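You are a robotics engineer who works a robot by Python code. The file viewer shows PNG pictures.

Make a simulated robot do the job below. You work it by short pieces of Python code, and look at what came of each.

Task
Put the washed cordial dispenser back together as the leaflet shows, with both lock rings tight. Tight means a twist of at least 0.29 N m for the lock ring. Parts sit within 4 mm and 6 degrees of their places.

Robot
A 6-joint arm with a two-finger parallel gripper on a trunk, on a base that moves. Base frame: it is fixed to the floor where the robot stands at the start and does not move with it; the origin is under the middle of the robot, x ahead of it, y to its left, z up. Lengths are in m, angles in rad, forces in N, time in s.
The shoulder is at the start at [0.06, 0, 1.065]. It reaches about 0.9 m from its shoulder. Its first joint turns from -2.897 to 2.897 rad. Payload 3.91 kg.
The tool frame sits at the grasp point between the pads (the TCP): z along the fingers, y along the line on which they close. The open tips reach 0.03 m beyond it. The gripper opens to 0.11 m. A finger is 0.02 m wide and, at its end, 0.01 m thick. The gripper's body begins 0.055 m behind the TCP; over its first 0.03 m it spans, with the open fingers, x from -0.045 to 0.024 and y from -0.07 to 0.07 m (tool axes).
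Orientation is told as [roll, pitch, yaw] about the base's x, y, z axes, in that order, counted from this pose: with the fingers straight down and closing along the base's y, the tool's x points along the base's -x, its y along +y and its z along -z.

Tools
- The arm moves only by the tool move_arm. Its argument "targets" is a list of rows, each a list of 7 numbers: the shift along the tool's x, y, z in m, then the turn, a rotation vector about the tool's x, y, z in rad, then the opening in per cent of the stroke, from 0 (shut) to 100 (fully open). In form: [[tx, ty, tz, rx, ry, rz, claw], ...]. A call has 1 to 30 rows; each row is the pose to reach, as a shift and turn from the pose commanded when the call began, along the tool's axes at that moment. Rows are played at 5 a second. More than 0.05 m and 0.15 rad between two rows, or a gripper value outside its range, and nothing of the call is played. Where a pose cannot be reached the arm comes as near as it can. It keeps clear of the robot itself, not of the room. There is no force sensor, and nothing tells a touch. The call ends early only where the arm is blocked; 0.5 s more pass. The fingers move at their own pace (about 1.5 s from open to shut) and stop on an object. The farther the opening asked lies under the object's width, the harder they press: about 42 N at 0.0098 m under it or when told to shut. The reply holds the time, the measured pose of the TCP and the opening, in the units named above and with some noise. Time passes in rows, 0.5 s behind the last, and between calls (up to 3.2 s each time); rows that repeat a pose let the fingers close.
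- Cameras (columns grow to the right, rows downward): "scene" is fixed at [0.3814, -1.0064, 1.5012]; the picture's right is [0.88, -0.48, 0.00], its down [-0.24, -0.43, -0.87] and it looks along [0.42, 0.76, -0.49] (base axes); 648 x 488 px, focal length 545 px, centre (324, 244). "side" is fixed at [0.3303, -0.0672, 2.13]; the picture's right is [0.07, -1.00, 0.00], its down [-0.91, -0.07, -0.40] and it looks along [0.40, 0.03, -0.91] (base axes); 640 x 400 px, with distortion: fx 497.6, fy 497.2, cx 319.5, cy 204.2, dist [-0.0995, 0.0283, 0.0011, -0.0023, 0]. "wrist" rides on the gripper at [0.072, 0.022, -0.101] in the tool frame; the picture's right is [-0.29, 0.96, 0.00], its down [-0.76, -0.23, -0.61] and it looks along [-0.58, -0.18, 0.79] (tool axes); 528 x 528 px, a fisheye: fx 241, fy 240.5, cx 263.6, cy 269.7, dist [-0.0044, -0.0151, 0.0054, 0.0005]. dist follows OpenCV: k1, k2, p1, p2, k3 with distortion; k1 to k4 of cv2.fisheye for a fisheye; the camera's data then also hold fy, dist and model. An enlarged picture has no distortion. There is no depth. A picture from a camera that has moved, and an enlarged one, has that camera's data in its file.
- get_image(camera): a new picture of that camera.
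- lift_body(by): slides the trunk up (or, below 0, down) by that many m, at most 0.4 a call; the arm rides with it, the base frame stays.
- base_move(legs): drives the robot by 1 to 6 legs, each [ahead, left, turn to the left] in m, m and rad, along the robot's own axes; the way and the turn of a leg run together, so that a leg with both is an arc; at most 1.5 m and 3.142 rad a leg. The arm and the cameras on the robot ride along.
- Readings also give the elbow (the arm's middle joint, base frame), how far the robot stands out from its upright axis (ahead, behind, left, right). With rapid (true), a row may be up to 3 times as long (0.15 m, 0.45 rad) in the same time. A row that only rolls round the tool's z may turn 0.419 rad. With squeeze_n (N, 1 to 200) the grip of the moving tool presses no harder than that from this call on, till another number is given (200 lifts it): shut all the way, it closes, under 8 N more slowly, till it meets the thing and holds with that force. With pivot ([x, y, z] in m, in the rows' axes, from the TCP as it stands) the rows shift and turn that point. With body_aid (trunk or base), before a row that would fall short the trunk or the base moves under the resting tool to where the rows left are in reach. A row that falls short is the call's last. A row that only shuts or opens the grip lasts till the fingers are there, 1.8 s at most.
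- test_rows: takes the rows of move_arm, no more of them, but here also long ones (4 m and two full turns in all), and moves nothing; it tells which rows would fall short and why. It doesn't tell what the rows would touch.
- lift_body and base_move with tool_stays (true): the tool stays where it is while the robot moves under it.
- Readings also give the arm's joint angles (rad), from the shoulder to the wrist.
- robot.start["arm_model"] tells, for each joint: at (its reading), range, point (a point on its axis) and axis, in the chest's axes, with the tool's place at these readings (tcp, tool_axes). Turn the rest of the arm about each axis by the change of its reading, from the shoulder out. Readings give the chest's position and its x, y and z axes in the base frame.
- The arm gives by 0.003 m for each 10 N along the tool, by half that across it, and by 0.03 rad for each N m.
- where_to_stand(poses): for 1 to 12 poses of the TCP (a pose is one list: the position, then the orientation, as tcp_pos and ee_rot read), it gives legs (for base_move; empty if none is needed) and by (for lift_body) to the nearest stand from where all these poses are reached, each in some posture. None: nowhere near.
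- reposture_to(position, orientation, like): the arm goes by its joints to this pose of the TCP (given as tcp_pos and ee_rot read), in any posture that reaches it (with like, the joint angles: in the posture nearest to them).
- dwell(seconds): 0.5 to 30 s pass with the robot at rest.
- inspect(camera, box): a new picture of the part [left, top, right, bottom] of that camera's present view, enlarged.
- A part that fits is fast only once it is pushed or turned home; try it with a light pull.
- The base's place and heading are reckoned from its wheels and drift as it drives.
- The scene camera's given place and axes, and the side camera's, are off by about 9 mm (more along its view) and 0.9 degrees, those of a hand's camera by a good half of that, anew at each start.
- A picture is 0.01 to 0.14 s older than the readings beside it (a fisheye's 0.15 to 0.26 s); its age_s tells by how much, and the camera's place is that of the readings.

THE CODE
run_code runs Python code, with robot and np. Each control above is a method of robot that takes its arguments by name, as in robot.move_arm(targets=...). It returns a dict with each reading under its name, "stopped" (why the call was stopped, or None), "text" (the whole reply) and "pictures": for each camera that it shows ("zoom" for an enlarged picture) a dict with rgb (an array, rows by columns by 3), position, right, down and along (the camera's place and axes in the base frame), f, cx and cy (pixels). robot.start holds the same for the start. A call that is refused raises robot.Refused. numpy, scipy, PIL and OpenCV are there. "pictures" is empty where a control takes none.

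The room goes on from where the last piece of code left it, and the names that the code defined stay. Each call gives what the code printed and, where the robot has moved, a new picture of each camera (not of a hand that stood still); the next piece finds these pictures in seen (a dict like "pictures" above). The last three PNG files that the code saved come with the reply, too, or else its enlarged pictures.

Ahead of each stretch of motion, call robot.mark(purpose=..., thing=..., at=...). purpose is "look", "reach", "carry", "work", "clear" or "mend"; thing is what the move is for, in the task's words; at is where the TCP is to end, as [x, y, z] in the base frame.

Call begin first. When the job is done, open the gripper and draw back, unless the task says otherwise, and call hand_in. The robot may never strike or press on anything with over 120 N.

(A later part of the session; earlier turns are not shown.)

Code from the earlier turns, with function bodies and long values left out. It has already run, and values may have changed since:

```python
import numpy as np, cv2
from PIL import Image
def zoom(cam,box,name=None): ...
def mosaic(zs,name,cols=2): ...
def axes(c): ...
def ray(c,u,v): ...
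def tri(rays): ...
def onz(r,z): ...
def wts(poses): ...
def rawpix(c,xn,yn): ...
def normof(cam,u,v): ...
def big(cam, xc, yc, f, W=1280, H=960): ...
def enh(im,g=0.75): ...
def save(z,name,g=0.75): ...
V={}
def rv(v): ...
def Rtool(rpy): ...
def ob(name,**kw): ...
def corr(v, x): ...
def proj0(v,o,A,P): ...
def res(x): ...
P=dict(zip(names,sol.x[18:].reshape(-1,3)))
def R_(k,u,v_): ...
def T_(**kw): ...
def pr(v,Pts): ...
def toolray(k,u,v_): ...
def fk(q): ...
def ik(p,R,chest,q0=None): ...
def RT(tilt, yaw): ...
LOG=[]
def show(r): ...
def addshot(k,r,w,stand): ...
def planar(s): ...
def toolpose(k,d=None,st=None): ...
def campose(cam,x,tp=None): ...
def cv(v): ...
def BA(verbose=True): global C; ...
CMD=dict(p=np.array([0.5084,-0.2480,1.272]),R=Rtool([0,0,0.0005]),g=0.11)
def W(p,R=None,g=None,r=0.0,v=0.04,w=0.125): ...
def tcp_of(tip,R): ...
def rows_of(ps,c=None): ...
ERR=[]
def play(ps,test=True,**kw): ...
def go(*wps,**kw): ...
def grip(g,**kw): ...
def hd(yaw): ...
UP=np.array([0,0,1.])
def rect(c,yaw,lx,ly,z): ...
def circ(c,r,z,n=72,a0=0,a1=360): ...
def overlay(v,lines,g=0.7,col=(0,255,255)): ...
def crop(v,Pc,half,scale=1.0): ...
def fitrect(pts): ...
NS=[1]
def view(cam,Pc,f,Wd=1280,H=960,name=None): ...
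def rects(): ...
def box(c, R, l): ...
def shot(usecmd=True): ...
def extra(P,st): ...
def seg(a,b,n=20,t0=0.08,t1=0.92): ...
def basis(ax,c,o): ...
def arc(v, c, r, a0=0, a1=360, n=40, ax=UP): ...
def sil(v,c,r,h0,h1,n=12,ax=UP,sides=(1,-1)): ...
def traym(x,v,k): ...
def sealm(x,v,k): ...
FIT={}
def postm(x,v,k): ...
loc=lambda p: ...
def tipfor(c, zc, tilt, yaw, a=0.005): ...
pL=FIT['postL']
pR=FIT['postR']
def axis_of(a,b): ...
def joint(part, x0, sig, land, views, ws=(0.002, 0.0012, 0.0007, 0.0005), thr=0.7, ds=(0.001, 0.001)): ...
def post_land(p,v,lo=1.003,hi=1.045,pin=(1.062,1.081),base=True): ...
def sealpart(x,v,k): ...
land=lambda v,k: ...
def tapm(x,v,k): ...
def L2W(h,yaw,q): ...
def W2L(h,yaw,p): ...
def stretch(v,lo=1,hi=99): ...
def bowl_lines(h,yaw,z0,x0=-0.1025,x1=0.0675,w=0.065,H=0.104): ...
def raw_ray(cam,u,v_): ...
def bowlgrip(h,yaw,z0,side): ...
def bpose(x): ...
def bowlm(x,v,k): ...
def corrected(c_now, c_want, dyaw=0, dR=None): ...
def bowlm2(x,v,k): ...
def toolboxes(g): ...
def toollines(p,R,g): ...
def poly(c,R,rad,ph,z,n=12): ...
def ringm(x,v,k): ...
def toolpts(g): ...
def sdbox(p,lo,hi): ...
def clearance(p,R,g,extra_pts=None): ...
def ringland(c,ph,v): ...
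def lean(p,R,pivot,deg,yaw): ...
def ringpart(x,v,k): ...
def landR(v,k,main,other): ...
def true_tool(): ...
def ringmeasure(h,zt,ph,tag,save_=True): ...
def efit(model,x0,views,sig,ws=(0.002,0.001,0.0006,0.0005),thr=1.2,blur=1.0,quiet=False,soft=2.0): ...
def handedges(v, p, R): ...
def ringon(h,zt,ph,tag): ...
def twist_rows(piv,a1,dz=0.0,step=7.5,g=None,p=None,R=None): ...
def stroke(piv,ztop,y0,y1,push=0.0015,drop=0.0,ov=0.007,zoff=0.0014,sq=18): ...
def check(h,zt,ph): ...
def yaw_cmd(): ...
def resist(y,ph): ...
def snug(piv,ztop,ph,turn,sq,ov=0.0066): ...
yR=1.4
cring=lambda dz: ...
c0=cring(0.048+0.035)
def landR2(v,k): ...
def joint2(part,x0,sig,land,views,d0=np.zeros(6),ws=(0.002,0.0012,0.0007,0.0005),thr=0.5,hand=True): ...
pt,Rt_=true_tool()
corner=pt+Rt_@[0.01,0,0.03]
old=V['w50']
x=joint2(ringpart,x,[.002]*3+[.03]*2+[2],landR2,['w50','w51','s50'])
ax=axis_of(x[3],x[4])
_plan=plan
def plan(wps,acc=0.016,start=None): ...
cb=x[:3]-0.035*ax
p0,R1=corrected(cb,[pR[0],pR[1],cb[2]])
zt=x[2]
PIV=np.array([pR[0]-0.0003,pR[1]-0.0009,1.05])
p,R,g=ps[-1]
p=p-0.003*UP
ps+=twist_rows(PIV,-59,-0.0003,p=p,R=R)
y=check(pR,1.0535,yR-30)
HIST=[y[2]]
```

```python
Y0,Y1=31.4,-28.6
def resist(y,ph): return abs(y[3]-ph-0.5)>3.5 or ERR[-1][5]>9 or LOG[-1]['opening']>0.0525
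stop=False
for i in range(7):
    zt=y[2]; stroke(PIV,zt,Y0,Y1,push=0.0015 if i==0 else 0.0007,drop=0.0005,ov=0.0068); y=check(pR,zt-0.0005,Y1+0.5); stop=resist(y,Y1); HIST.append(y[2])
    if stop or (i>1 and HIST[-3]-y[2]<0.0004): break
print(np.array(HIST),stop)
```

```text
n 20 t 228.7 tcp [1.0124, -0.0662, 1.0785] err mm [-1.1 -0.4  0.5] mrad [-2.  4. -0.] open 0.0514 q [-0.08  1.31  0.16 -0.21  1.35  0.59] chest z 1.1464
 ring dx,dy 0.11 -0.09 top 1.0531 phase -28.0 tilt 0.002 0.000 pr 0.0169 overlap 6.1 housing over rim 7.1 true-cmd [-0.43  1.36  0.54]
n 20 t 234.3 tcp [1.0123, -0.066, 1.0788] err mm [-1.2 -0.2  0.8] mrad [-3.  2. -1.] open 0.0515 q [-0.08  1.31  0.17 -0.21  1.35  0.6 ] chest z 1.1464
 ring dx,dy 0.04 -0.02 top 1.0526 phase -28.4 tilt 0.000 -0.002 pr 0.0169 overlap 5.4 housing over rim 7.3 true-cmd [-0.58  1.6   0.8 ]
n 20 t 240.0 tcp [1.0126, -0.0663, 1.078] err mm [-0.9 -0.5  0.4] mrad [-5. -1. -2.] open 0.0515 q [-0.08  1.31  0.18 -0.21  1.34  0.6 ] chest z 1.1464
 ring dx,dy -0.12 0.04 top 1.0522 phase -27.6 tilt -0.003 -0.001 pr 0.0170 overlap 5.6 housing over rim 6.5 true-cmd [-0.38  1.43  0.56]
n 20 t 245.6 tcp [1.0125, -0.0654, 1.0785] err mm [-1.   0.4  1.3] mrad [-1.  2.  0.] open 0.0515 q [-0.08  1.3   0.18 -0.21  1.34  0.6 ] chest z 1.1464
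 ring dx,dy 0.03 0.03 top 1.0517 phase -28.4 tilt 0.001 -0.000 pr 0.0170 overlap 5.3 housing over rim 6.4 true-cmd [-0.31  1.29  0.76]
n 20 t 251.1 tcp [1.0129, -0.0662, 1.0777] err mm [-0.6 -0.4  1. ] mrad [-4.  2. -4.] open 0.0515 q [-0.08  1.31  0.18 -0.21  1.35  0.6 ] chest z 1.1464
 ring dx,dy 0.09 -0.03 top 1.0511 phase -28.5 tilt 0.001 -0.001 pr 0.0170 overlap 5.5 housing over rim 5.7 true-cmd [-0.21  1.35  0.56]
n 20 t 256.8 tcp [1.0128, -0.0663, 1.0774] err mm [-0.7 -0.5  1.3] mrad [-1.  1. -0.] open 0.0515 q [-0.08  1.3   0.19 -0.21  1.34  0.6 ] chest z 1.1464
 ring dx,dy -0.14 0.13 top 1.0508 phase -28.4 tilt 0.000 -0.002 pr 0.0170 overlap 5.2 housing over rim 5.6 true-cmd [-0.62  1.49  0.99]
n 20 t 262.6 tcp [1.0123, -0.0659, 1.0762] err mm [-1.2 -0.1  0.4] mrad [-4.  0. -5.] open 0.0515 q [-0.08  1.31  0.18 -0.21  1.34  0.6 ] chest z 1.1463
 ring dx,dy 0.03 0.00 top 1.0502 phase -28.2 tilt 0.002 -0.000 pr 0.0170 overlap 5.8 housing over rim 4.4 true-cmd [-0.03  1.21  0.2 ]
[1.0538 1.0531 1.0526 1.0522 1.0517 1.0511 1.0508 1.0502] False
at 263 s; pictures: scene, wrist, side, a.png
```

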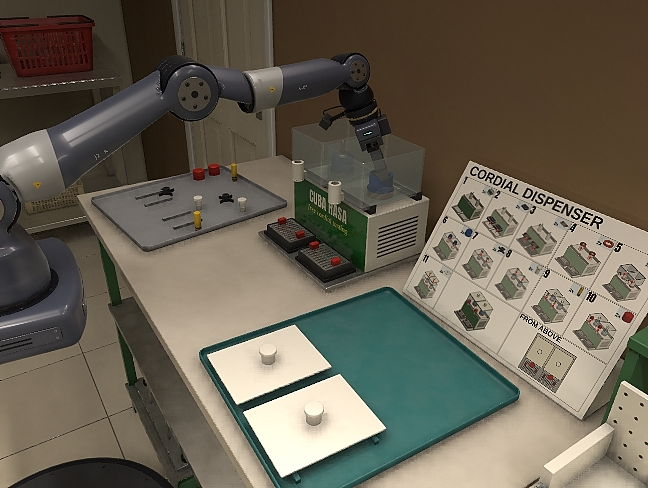

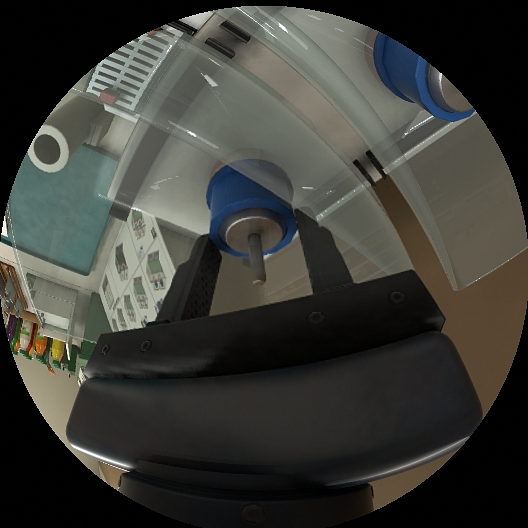

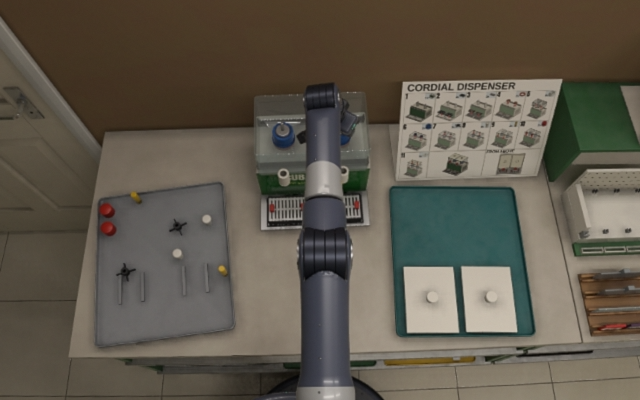

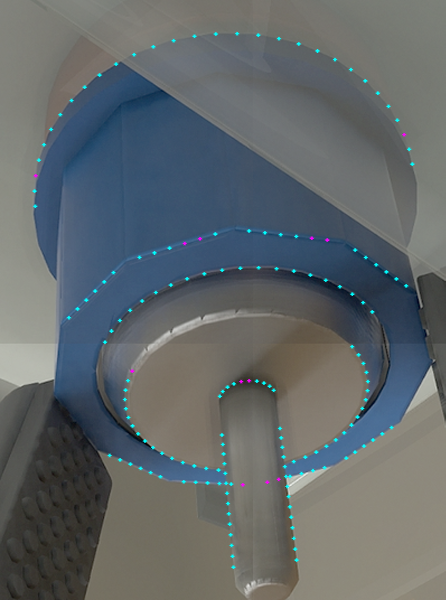

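```python
stop=False
for i in range(6):
    zt=y[2]
    if zt>1.0484:
        stroke(PIV,zt,Y0,Y1,push=0.0005,drop=0.0005,ov=0.0068,zoff=0.0009); y=check(pR,zt-0.0005,Y1+0.5); stop=resist(y,Y1)
    else:
        stroke(PIV,zt,Y0,Y0-30,push=0.0003,drop=0.0002,ov=0.0068,zoff=0.0009,sq=25); y=check(pR,zt-0.0001,Y0-27); stop=resist(y,Y0-30)
        if not stop: play(twist_rows(PIV,-15,0)); y=check(pR,zt-0.0002,Y0-42); stop=resist(y,Y0-45)
        if not stop: play(twist_rows(PIV,-15,0)); y=check(pR,zt-0.0003,Y0-57); stop=resist(y,Y1)
    HIST.append(y[2])
    if stop or y[2]<1.0470: break
print(np.array(HIST),stop,yaw_cmd())
```

```text
n 20 t 268.1 tcp [1.0129, -0.0651, 1.0754] err mm [-0.6  0.7  0.5] mrad [-5. -2. -5.] open 0.0517 q [-0.08  1.3   0.2  -0.21  1.33  0.6 ] chest z 1.1464
 ring dx,dy -0.03 0.07 top 1.0497 phase -28.6 tilt 0.001 0.000 pr 0.0170 overlap 6.4 housing over rim 3.2 true-cmd [-0.47  1.46 -0.02]
n 20 t 273.7 tcp [1.0127, -0.065, 1.0758] err mm [-0.8  0.8  1.4] mrad [-2. -1. -1.] open 0.0517 q [-0.08  1.3   0.2  -0.21  1.33  0.6 ] chest z 1.1464
 ring dx,dy -0.03 0.03 top 1.0492 phase -27.2 tilt -0.002 -0.003 pr 0.0170 overlap 5.5 housing over rim 3.7 true-cmd [-0.54  1.5   0.91]
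n 20 t 279.3 tcp [1.0122, -0.0665, 1.0749] err mm [-1.3 -0.7  1. ] mrad [-2.  0. -3.] open 0.0514 q [-0.08  1.31  0.19 -0.21  1.33  0.6 ] chest z 1.1464
 ring dx,dy 0.08 0.01 top 1.0487 phase -29.0 tilt 0.001 -0.003 pr 0.0169 overlap 6.6 housing over rim 2.0 true-cmd [ 0.14  1.04 -0.28]
n 20 t 284.8 tcp [1.0118, -0.0662, 1.0747] err mm [-1.7 -0.4  1.4] mrad [-5. -2. -6.] open 0.0514 q [-0.08  1.3   0.2  -0.22  1.32  0.61] chest z 1.1464
 ring dx,dy -0.03 0.00 top 1.0482 phase -28.6 tilt 0.002 -0.003 pr 0.0170 overlap 6.1 housing over rim 1.9 true-cmd [-0.5   1.47  0.27]
n 16 t 289.5 tcp [1.0135, -0.0684, 1.0727] err mm [ 0.7  0.4 -0.7] mrad [-5. -1. 23.] open 0.0522 q [-0.02  1.23  0.34  0.01  1.19 -0.03] chest z 1.1467
 ring dx,dy 0.16 0.03 top 1.0480 phase 4.2 tilt -0.002 0.004 pr 0.0169 overlap 6.6 housing over rim 1.5 true-cmd [ 0.44  0.98 -0.38]
[1.0538 1.0531 1.0526 1.0522 1.0517 1.0511 1.0508 1.0502 1.0497 1.0492 1.0487 1.0482 1.048 ] True 1.4000000000000021
at 289 s; pictures: scene, wrist, side, a.png
```

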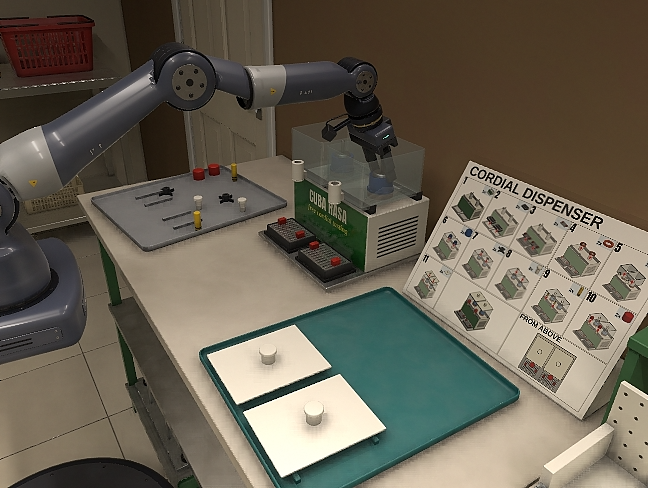

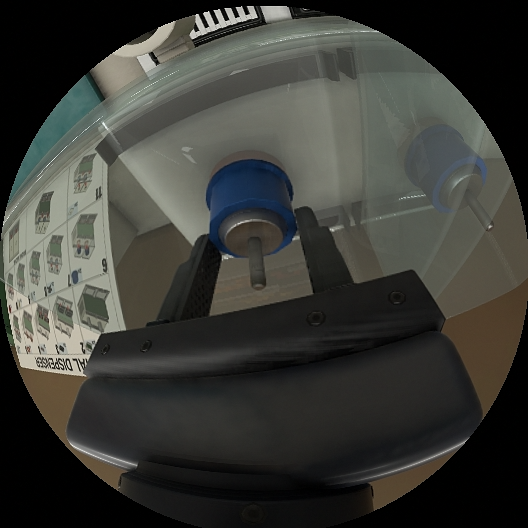

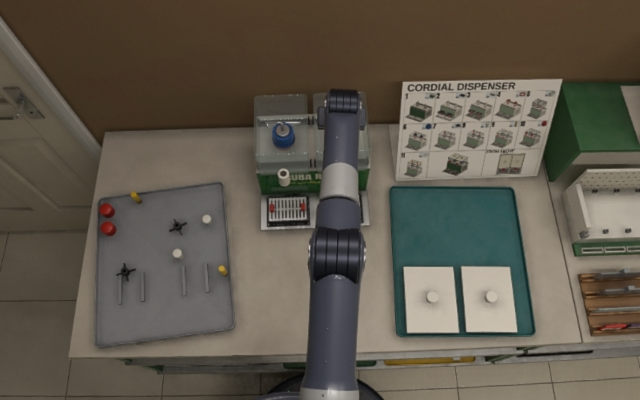

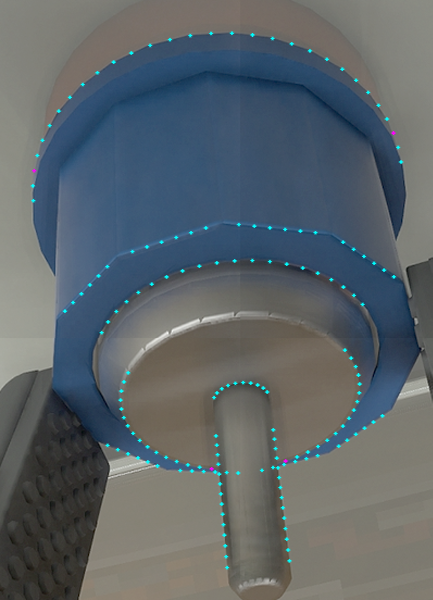

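```python
V['s60']=view('scene',[0.74,0.40,0.87],3270*1.2,1300,650); V['t60']=view('side',[0.75,0.38,0.87],2980*1.15,1200,800)
def impm(x,v,k):
    c=x[:3]; L=[arc(v,c,x[3],100,260,16),arc(v,c,x[4],0,360,24),sil(v,c,x[3],-0.006,-0.001,5)]
    return np.concatenate(L)
def capm(x,v,k):
    c=x[:3]; return np.concatenate([arc(v,c-0.0008*UP,x[3]-0.0003,110,250,16),sil(v,c,x[3],-0.006,-0.003,4),arc(v,c-x[4]*UP,x[3]-0.0003,-60,60,12)]+([sil(v,c,x[5],-0.03,-0.016,8),arc(v,c-x[6]*UP,x[5],-60,60,12)] if v['cam']=='scene' else []))
def cylm(x,v,k):
    c=x[:3]; return np.concatenate([arc(v,c-0.0008*UP,x[3]-0.0003,110,250,16),sil(v,c,x[3],-x[4]*0.6,-0.003,12),arc(v,c-x[4]*UP,x[3]-0.0003,-60,60,12)])
ims=[]
for n in('impA','impB'): FIT[n]=efit(impm,[*P[n],0.0095,0.0045],['s60','t60'],[.001]*5,thr=0.5,ws=(0.001,0.0007,0.0005),quiet=True); print(n,FIT[n]); ims+=efit.ims
for n in('capA','capB'): FIT[n]=efit(capm,[*P[n],0.0115,0.009,0.0075,0.036],['s60','t60'],[.001]*7,thr=0.5,quiet=True); print(n,FIT[n]); ims+=efit.ims
for n in('pisN','pisF'): FIT[n]=efit(cylm,[*P[n],0.0073,0.053],['s60','t60'],[.001]*5,thr=0.5,quiet=True); print(n,FIT[n]); ims+=efit.ims
for n in('redA','redB'): FIT[n]=efit(cylm,[*P[n],0.0175,0.026],['s60','t60'],[.001]*5,thr=0.5,quiet=True); print(n,FIT[n]); ims+=efit.ims
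mosaic([cv2.resize(i,None,fx=0.5,fy=0.5,interpolation=cv2.INTER_AREA) for i in ims],'a.png',4); save(V['s60'],'b.png',0.55); save(V['t60'],'c.png',0.55)
```

```text
impA [0.6523 0.4745 0.8706 0.0098 0.0044]
impB [0.7912 0.3582 0.8707 0.0099 0.0044]
capA [0.7077 0.3367 0.8881 0.0117 0.0085 0.0078 0.0357]
capB [0.81   0.2748 0.8882 0.0117 0.0085 0.0079 0.0355]
pisN [0.6706 0.2091 0.9061 0.0078 0.0523]
pisF [0.8597 0.4846 0.9061 0.0077 0.053 ]
redA [0.7676 0.5481 0.8802 0.0173 0.0278]
redB [0.8204 0.5654 0.8802 0.0173 0.0277]
at 289 s; pictures: a.png, b.png, c.png
```

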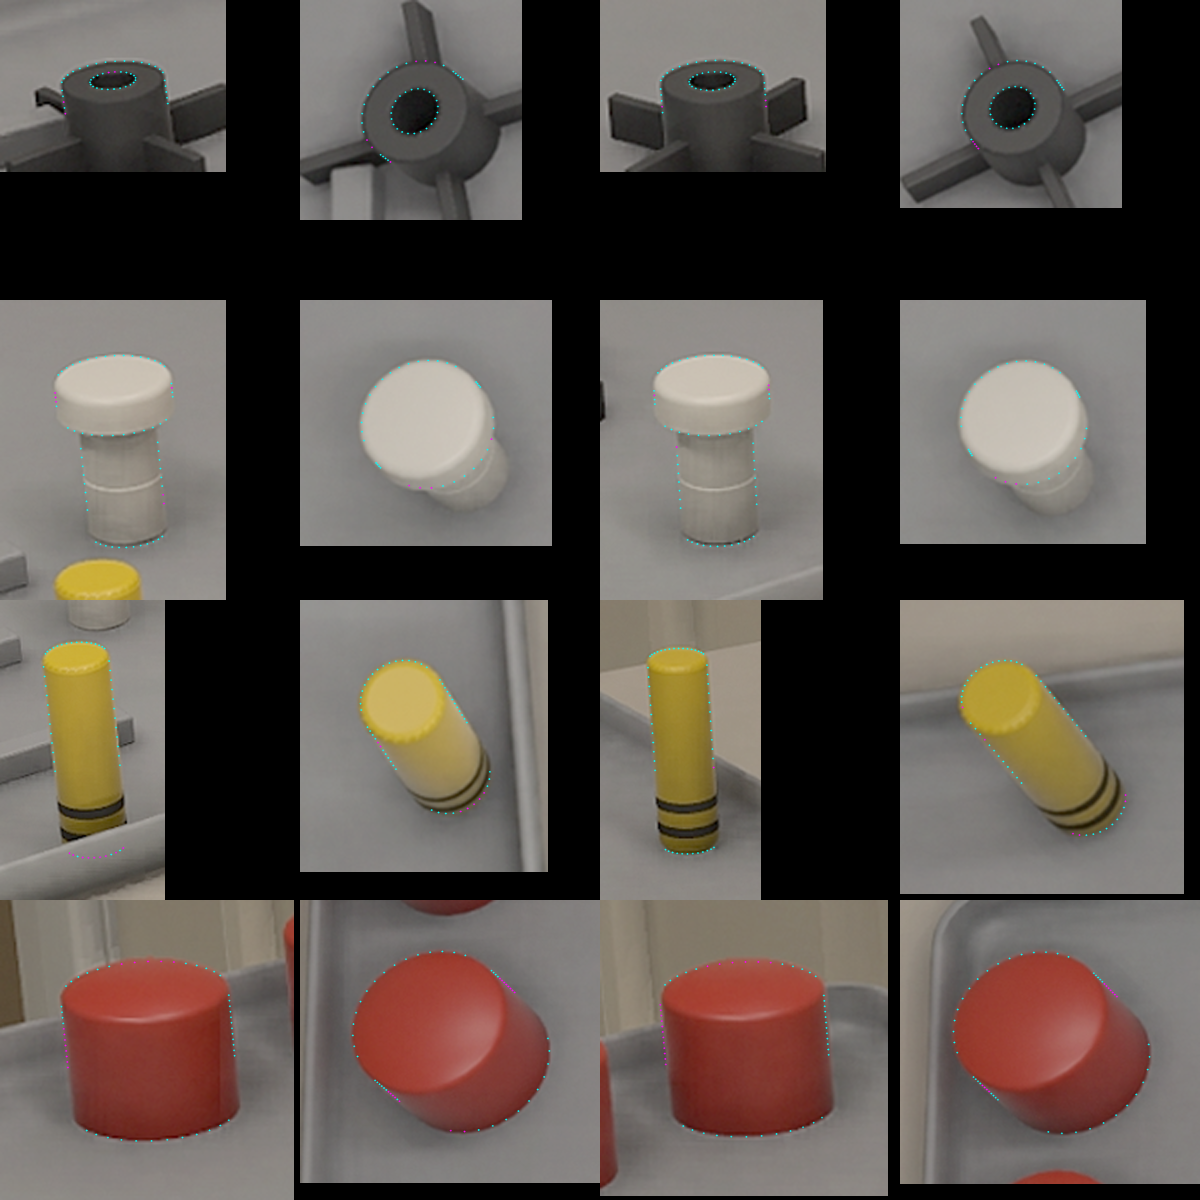

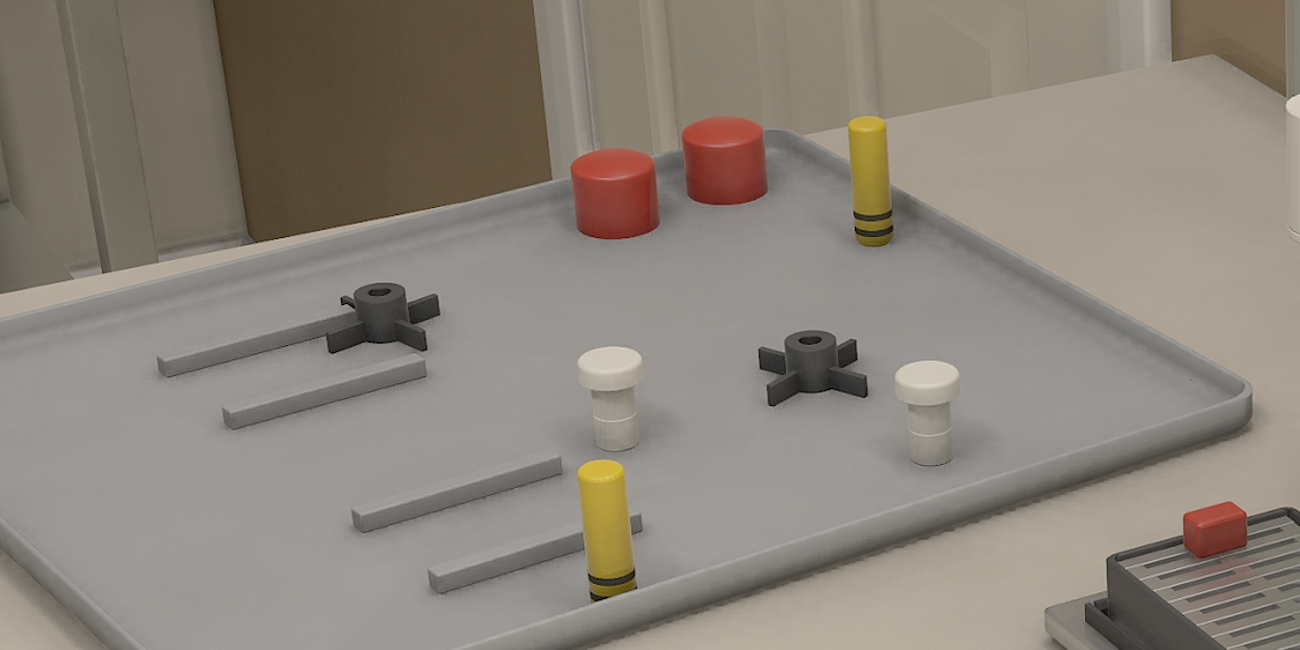

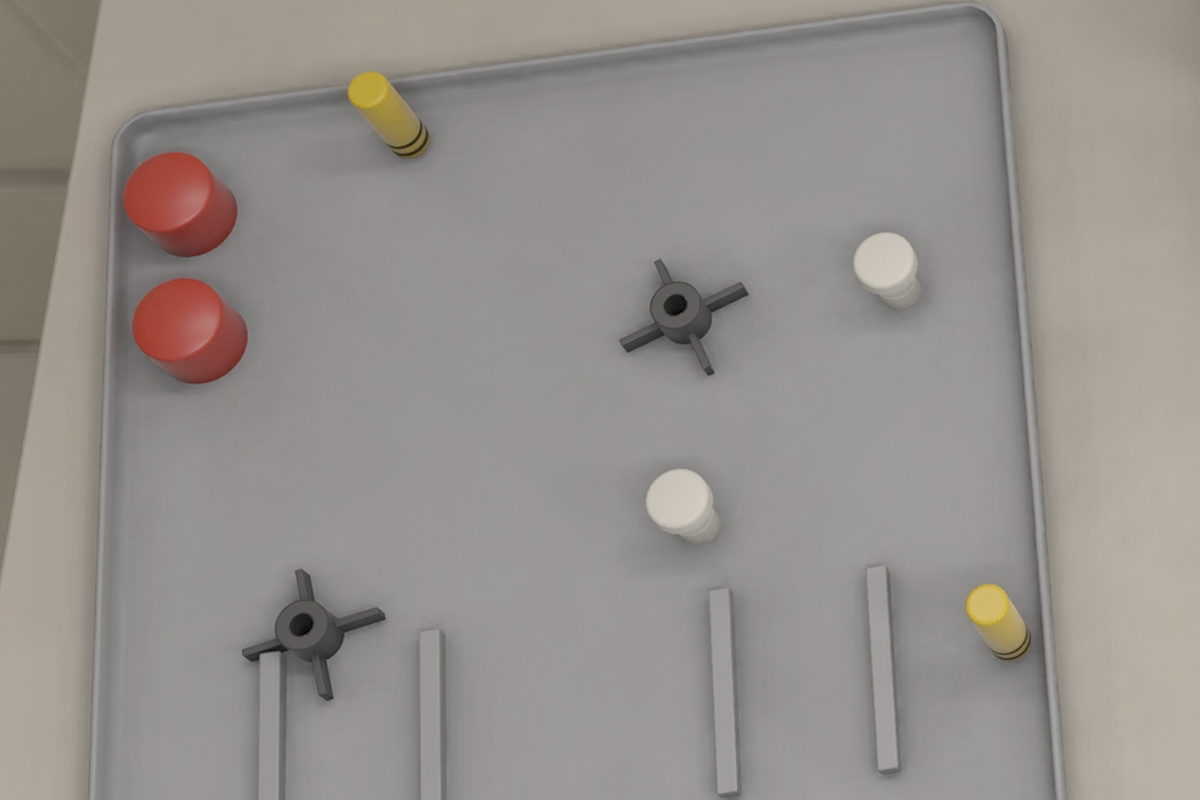

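```python
RINGPH={'L':20.6,'R':4.2}
for n,uvs in(('impB',((660,263),(745,288),(710,371),(622,344))),('impA',((302,573),(381,612),(327,696),(245,653)))):
    q=np.array([onz(R_('t60',*uv),0.861) for uv in uvs])-FIT[n][:3]; an=np.degrees(np.arctan2(q[:,1],q[:,0])); print(n,an%90,np.hypot(q[:,0],q[:,1])); FIT[n+'ph']=np.mean(an%90)
print('blade top',T_(t60=(743,284),s60=(866,376)),T_(t60=(710,367),s60=(769,386)))
robot.mark(purpose='clear',thing='lock ring',at=(CMD['p']-0.1*CMD['R'][:,2]).tolist())
grip(0.062)
TI=25; n='impB'; c=FIT[n]; pA,RA=tipfor(c,c[2]-0.0075+0.001,TI,FIT[n+'ph'],0.005)
robot.mark(purpose='reach',thing='impeller',at=pA.tolist())
go(W(CMD['p']-0.115*CMD['R'][:,2],r=0.02,v=0.03),W([0.82,0.22,1.16],RT(TI,18),0.032,r=0.1),W(pA+0.13*UP,RA,r=0.08),W(pA+0.02*UP,RA,v=0.03),W(pA,v=0.012))
shot(); view('wrist',c[:3],1100,800,700,'w61'); view('scene',c[:3]+0.02*UP,3270*1.6,800,700,'s61')
ls=[circ(c,0.0099,c[2]),circ(c,0.0044,c[2])]; mosaic([overlay('w61',ls,0.5),overlay('s61',ls,0.5)],'a.png')
```

```text
impB [31.8359 28.9572 34.204  34.3555] [0.0244 0.0262 0.0278 0.0256]
impA [21.2212 21.1456 26.4602 23.7604] [0.0242 0.0268 0.027  0.0251]
blade top (array([0.8054, 0.3361, 0.8619]), [np.float64(0.00017451592147270514), np.float64(0.00017451592147265174)]) (array([0.7692, 0.3425, 0.8622]), [np.float64(0.00024664388583633755), np.float64(0.00024664388583627294)])
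n 1 t 290.0 tcp [1.0121, -0.0694, 1.0741] err mm [-0.7 -0.6  0.7] mrad [-6. -2. -2.] open 0.0619 q [-0.02  1.23  0.35 -0.    1.19 -0.  ] chest z 1.1464
n 25 t 295.3 tcp [0.7839, 0.353, 0.8936] err mm [-0.8 -1.1 -2. ] mrad [ 0. -1. -4.] open 0.032 q [-0.72  1.23  0.95 -0.13  0.53  0.26] chest z 1.1462
at 295 s; pictures: scene, wrist, side, a.png
```

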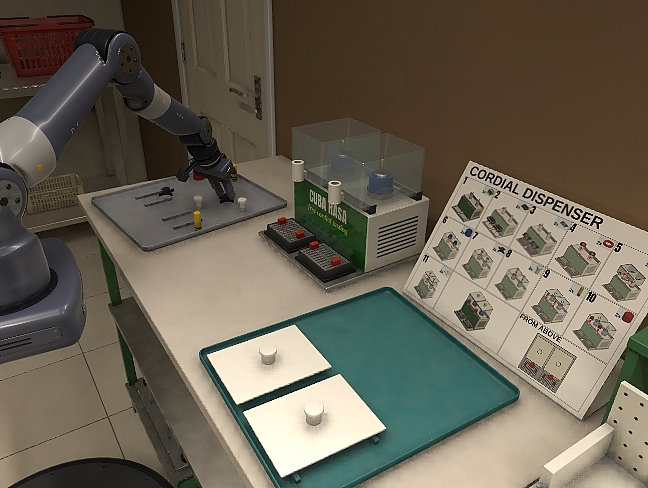

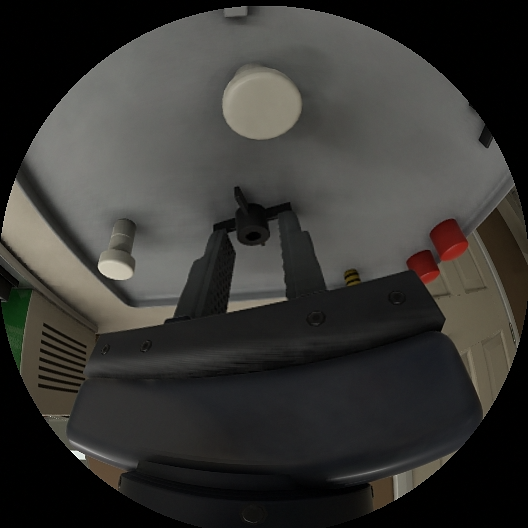

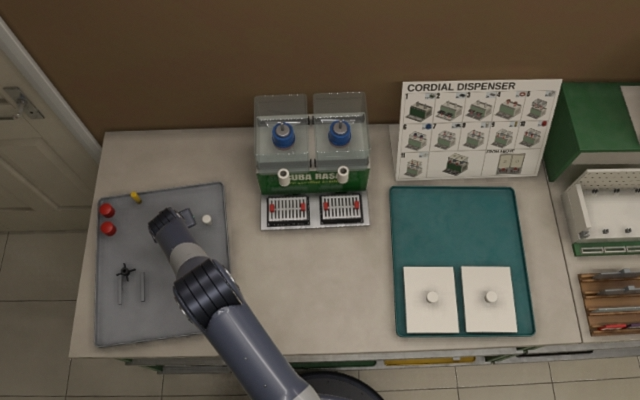

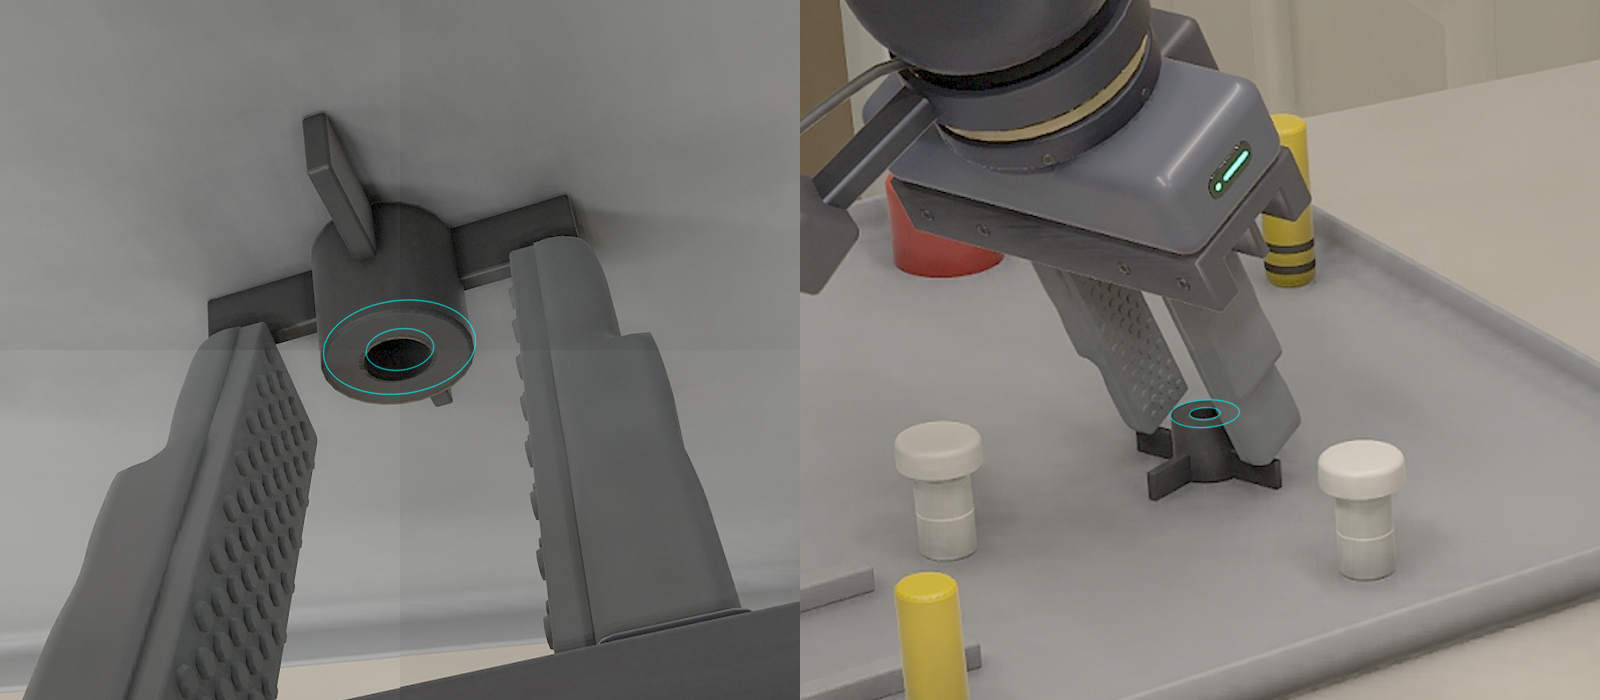

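```python
grip(0,squeeze_n=15)
OFF={'L':np.array([0.0008,0.0005,-0.0013]),'R':np.array([0.0002,0.0012,-0.0012])}
def to_pin(h,side,ztop_final,ov,a,yaw,rise,thing,hover):
    pD,RD=tipfor(h,ztop_final-ov,TI,yaw,a); pD-=OFF[side]
    robot.mark(purpose='carry',thing=thing,at=pD.tolist())
    zc=pD[2]+rise; via=np.array([0.83,h[1]+0.09 if side=='L' else 0.04,zc])
    go(W([CMD['p'][0],CMD['p'][1],CMD['p'][2]+0.13],r=0.1),W(via,RT(TI,yaw+6),r=0.1),W([*(pD-0.012*hd(yaw))[:2],zc-0.004],RD,r=0.025,v=0.035),W(pD+hover*UP,RD,v=0.012))
    shot(); return pD,RD
pD,RD=to_pin(pL,'L',1.0722,0.008,0.004,6.0,0.078,'impeller',0.0355)
c0=np.array([pL[0],pL[1],1.0722+0.0355])
view('wrist',c0-0.03*UP,1100,900,1000,'w62'); view('scene',c0-0.02*UP,3270*2,700,800,'s62')
ls=[circ(c0,0.0099,c0[2]),circ(c0,0.0044,c0[2]),circ(c0,0.0169,1.0542),circ(c0,0.003,1.0847)]; mosaic([overlay('w62',ls,0.5),overlay('s62',ls,0.5)],'a.png')
```

```text
n 1 t 297.0 tcp [0.7843, 0.3533, 0.8938] err mm [-0.4 -0.8 -1.8] mrad [-1.  2. -4.] open 0.0193 q [-0.72  1.23  0.95 -0.13  0.54  0.26] chest z 1.1462
n 20 t 301.2 tcp [0.991, 0.0762, 1.1323] err mm [-0.8  0.6 -0.1] mrad [1. 2. 2.] open 0.0193 q [-0.23  1.14  0.37 -0.06  1.2   0.14] chest z 1.1456
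at 301 s; pictures: scene, wrist, side, a.png
```

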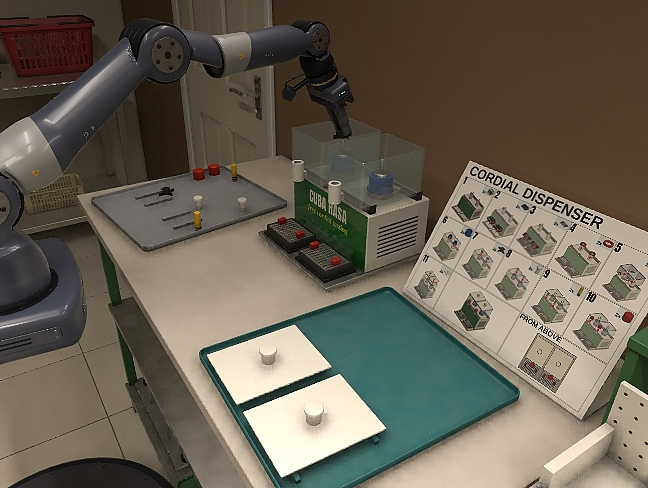

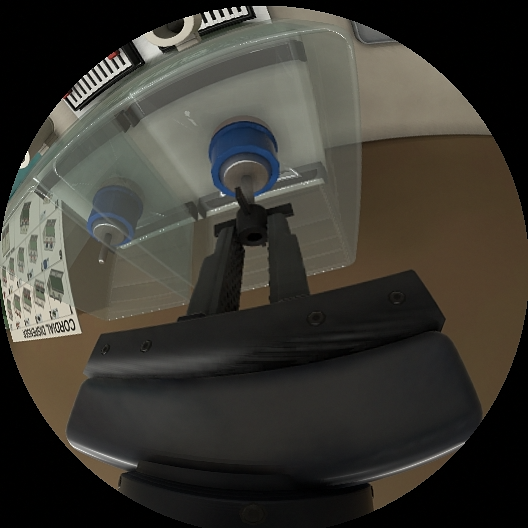

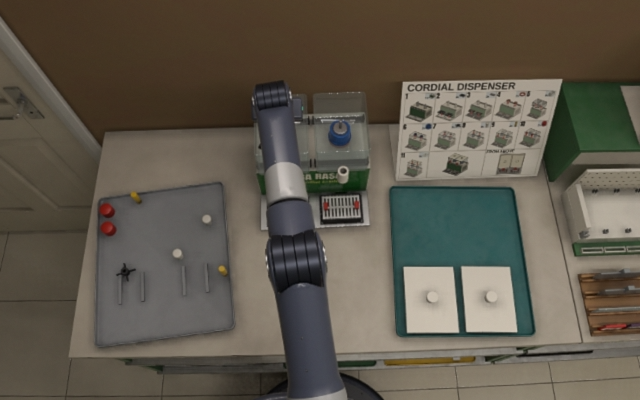

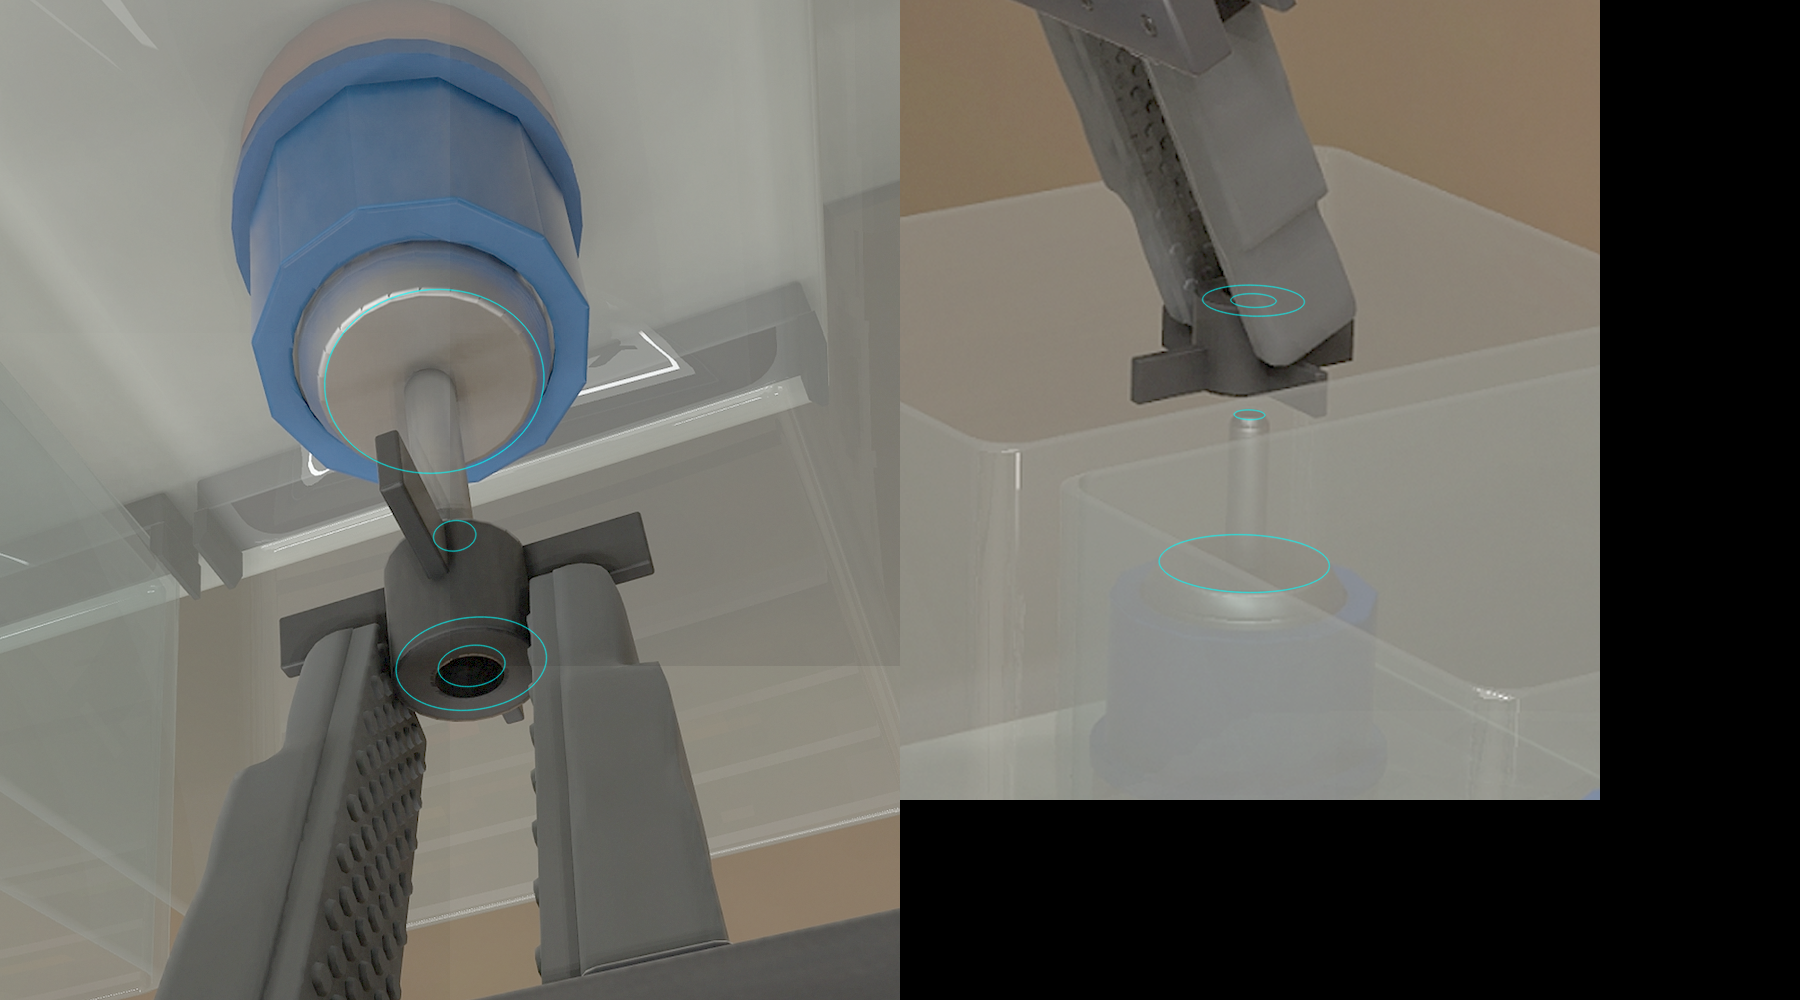

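```python
def postring(h,side,v,pin=(1.060,1.072),top=True):
    p=np.array([h[0],h[1],0]); c=p+1.048*UP; ph=RINGPH[side]; q=poly(c,np.eye(3),0.0261,ph,0); a0=np.degrees(np.arctan2(*(v['position']-c)[1::-1]))
    idx=[i for i in range(12) if abs((ph+30*(i+1)-a0+180)%360-180)<65 or 95<abs((ph+30*(i+1)-a0+180)%360-180)<150]
    L=[seg(q[i],q[i+1],5,0.15,0.85) for i in idx]+[arc(v,c-0.0348*UP,0.03,-80,80,24)]
    if top: L+=[arc(v,p+1.0542*UP,0.0169,90,150,10),arc(v,p+1.0542*UP,0.0169,210,270,10),arc(v,p+1.0542*UP,0.004,-70,70,8)]
    if pin: L+=[sil(v,p,0.004,*pin,10)]
    return np.concatenate(L)
def hubpart(x,v,k):
    c=x[:3]; ax=axis_of(x[3],x[4]); r=0.0099
    if v['cam']=='wrist': return np.concatenate([arc(v,c,r,125,235,16,ax),arc(v,c,0.0045,0,360,24,ax),sil(v,c,r,-0.0165,-0.010,8,ax),arc(v,c-0.018*ax,r,20,70,8,ax),arc(v,c-0.018*ax,r,-70,-35,6,ax)])
    return np.concatenate([sil(v,c,r,-0.008,-0.001,8,ax,(-1,)),arc(v,c-0.018*ax,r,-55,40,16,ax),arc(v,c,r,-130,-20,10,ax)])
x=joint2(hubpart,[c0[0],c0[1],c0[2]+0.0008,0,0],[.002]*3+[.01]*2,lambda v,k: postring(pL,'L',v),['w62','s62'],ws=(0.0015,0.001,0.0006,0.0004),thr=0.4)
ax=axis_of(x[3],x[4]); print(x,((x[:3]-0.018*ax)[:2]-pL[:2])*1000); mosaic(efit.ims,'a.png',3)
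```

```text
w62 n 163 / 182 med|e| mm 0.10
  s62 n 31 / 34 med|e| mm 0.07
  hand n 28 / 28 med|e| mm 0.43
 tool error mrad,mm [ 0.19  0.04 -0.29 -0.12  1.08 -0.94] true-cmd [-0.29  1.33 -0.99]
[ 0.9997  0.0778  1.1095  0.0002 -0.0001] [-1.4957  0.7805]
at 301 s; pictures: a.png
```

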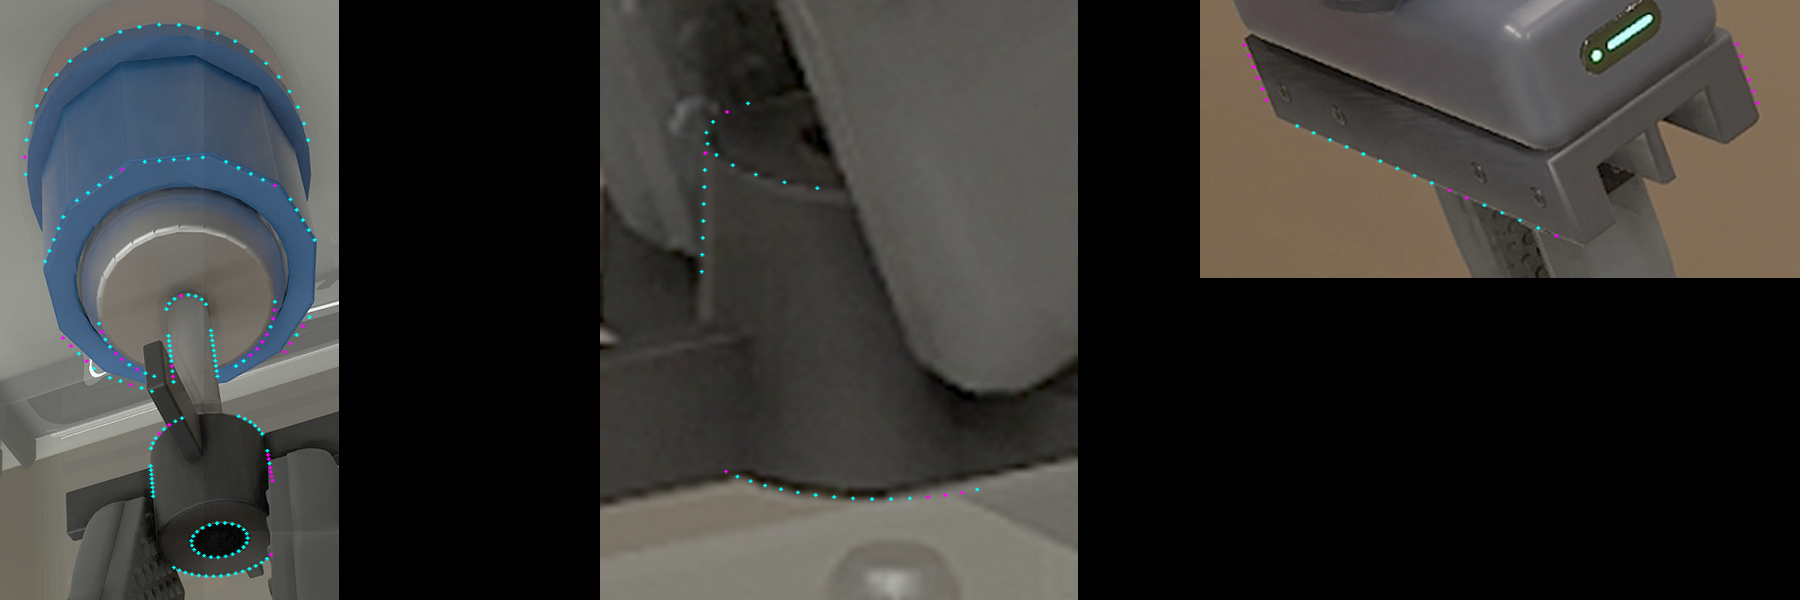

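```python
def withd(k):
    v=cv(V[k]); tp=toolpose(v['shot'])[0]; Q=rv(joint.d[:3]); w=dict(v); w['position']=tp+joint.d[3:]+Q@(v['position']-tp)
    for a in('right','down','along'): w[a]=Q@v[a]
    return w
cL=np.array([pL[0],pL[1],1.048])
ls=[poly(cL,np.eye(3),0.0261,RINGPH['L'],0),circ(cL,0.0207,1.048),circ(cL,0.03,1.0132),circ(cL,0.0169,1.0542),circ(cL,0.004,1.0542),circ(x,0.0099,x[2]),circ(x,0.0045,x[2]),circ(x,0.0099,x[2]-0.018)]
w=withd('w62'); Image.fromarray(overlay(crop(w,[pL[0],pL[1],1.066],(280,380),1.7),ls,0.5)).save('a.png')
```

```text
at 301 s; pictures: a.png
```

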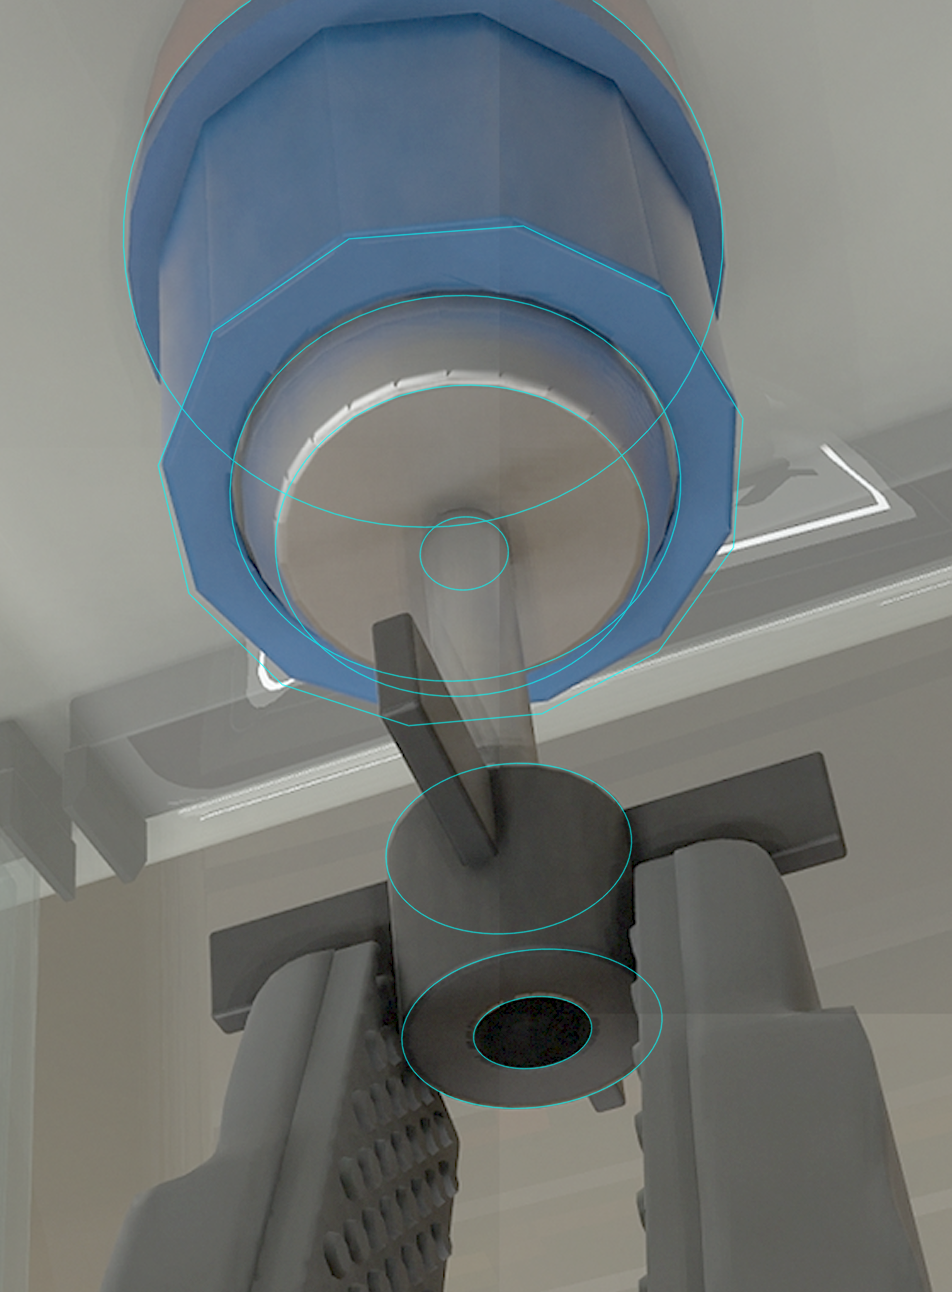

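```python
import inspect as _i
shot()
pc=np.array([*pL[:2],1.085])
view('wrist',pc-[0,0,0.01],1400,800,800,'w63'); view('scene',pc+[0,0,0.015],3270*3,700,700,'s63')
x=joint2(hubpart,x,[0.002,0.002,0.002,0.03,0.03],lambda v,k:postring(pL,'L',v),['w63','s63'],d0=np.r_[0,0,0,0,0,0.0005])
print(x,(x[:2]-pL[:2])*1000)
mosaic(efit.ims,'a.png',3)
mosaic([enh(V['w63']['rgb'],0.6),enh(V['s63']['rgb'],0.6)],'b.png')
```

```text
w63 n 161 / 182 med|e| mm 0.20
  s63 n 34 / 34 med|e| mm 0.11
  hand n 22 / 28 med|e| mm 0.05
 tool error mrad,mm [ 0.11 -0.3  -0.05  0.54  1.01 -1.13] true-cmd [ 0.37  1.26 -1.18]
[ 0.9999  0.0778  1.1095 -0.0143  0.0002] [-1.3061  0.7488]
at 301 s; pictures: a.png, b.png
```

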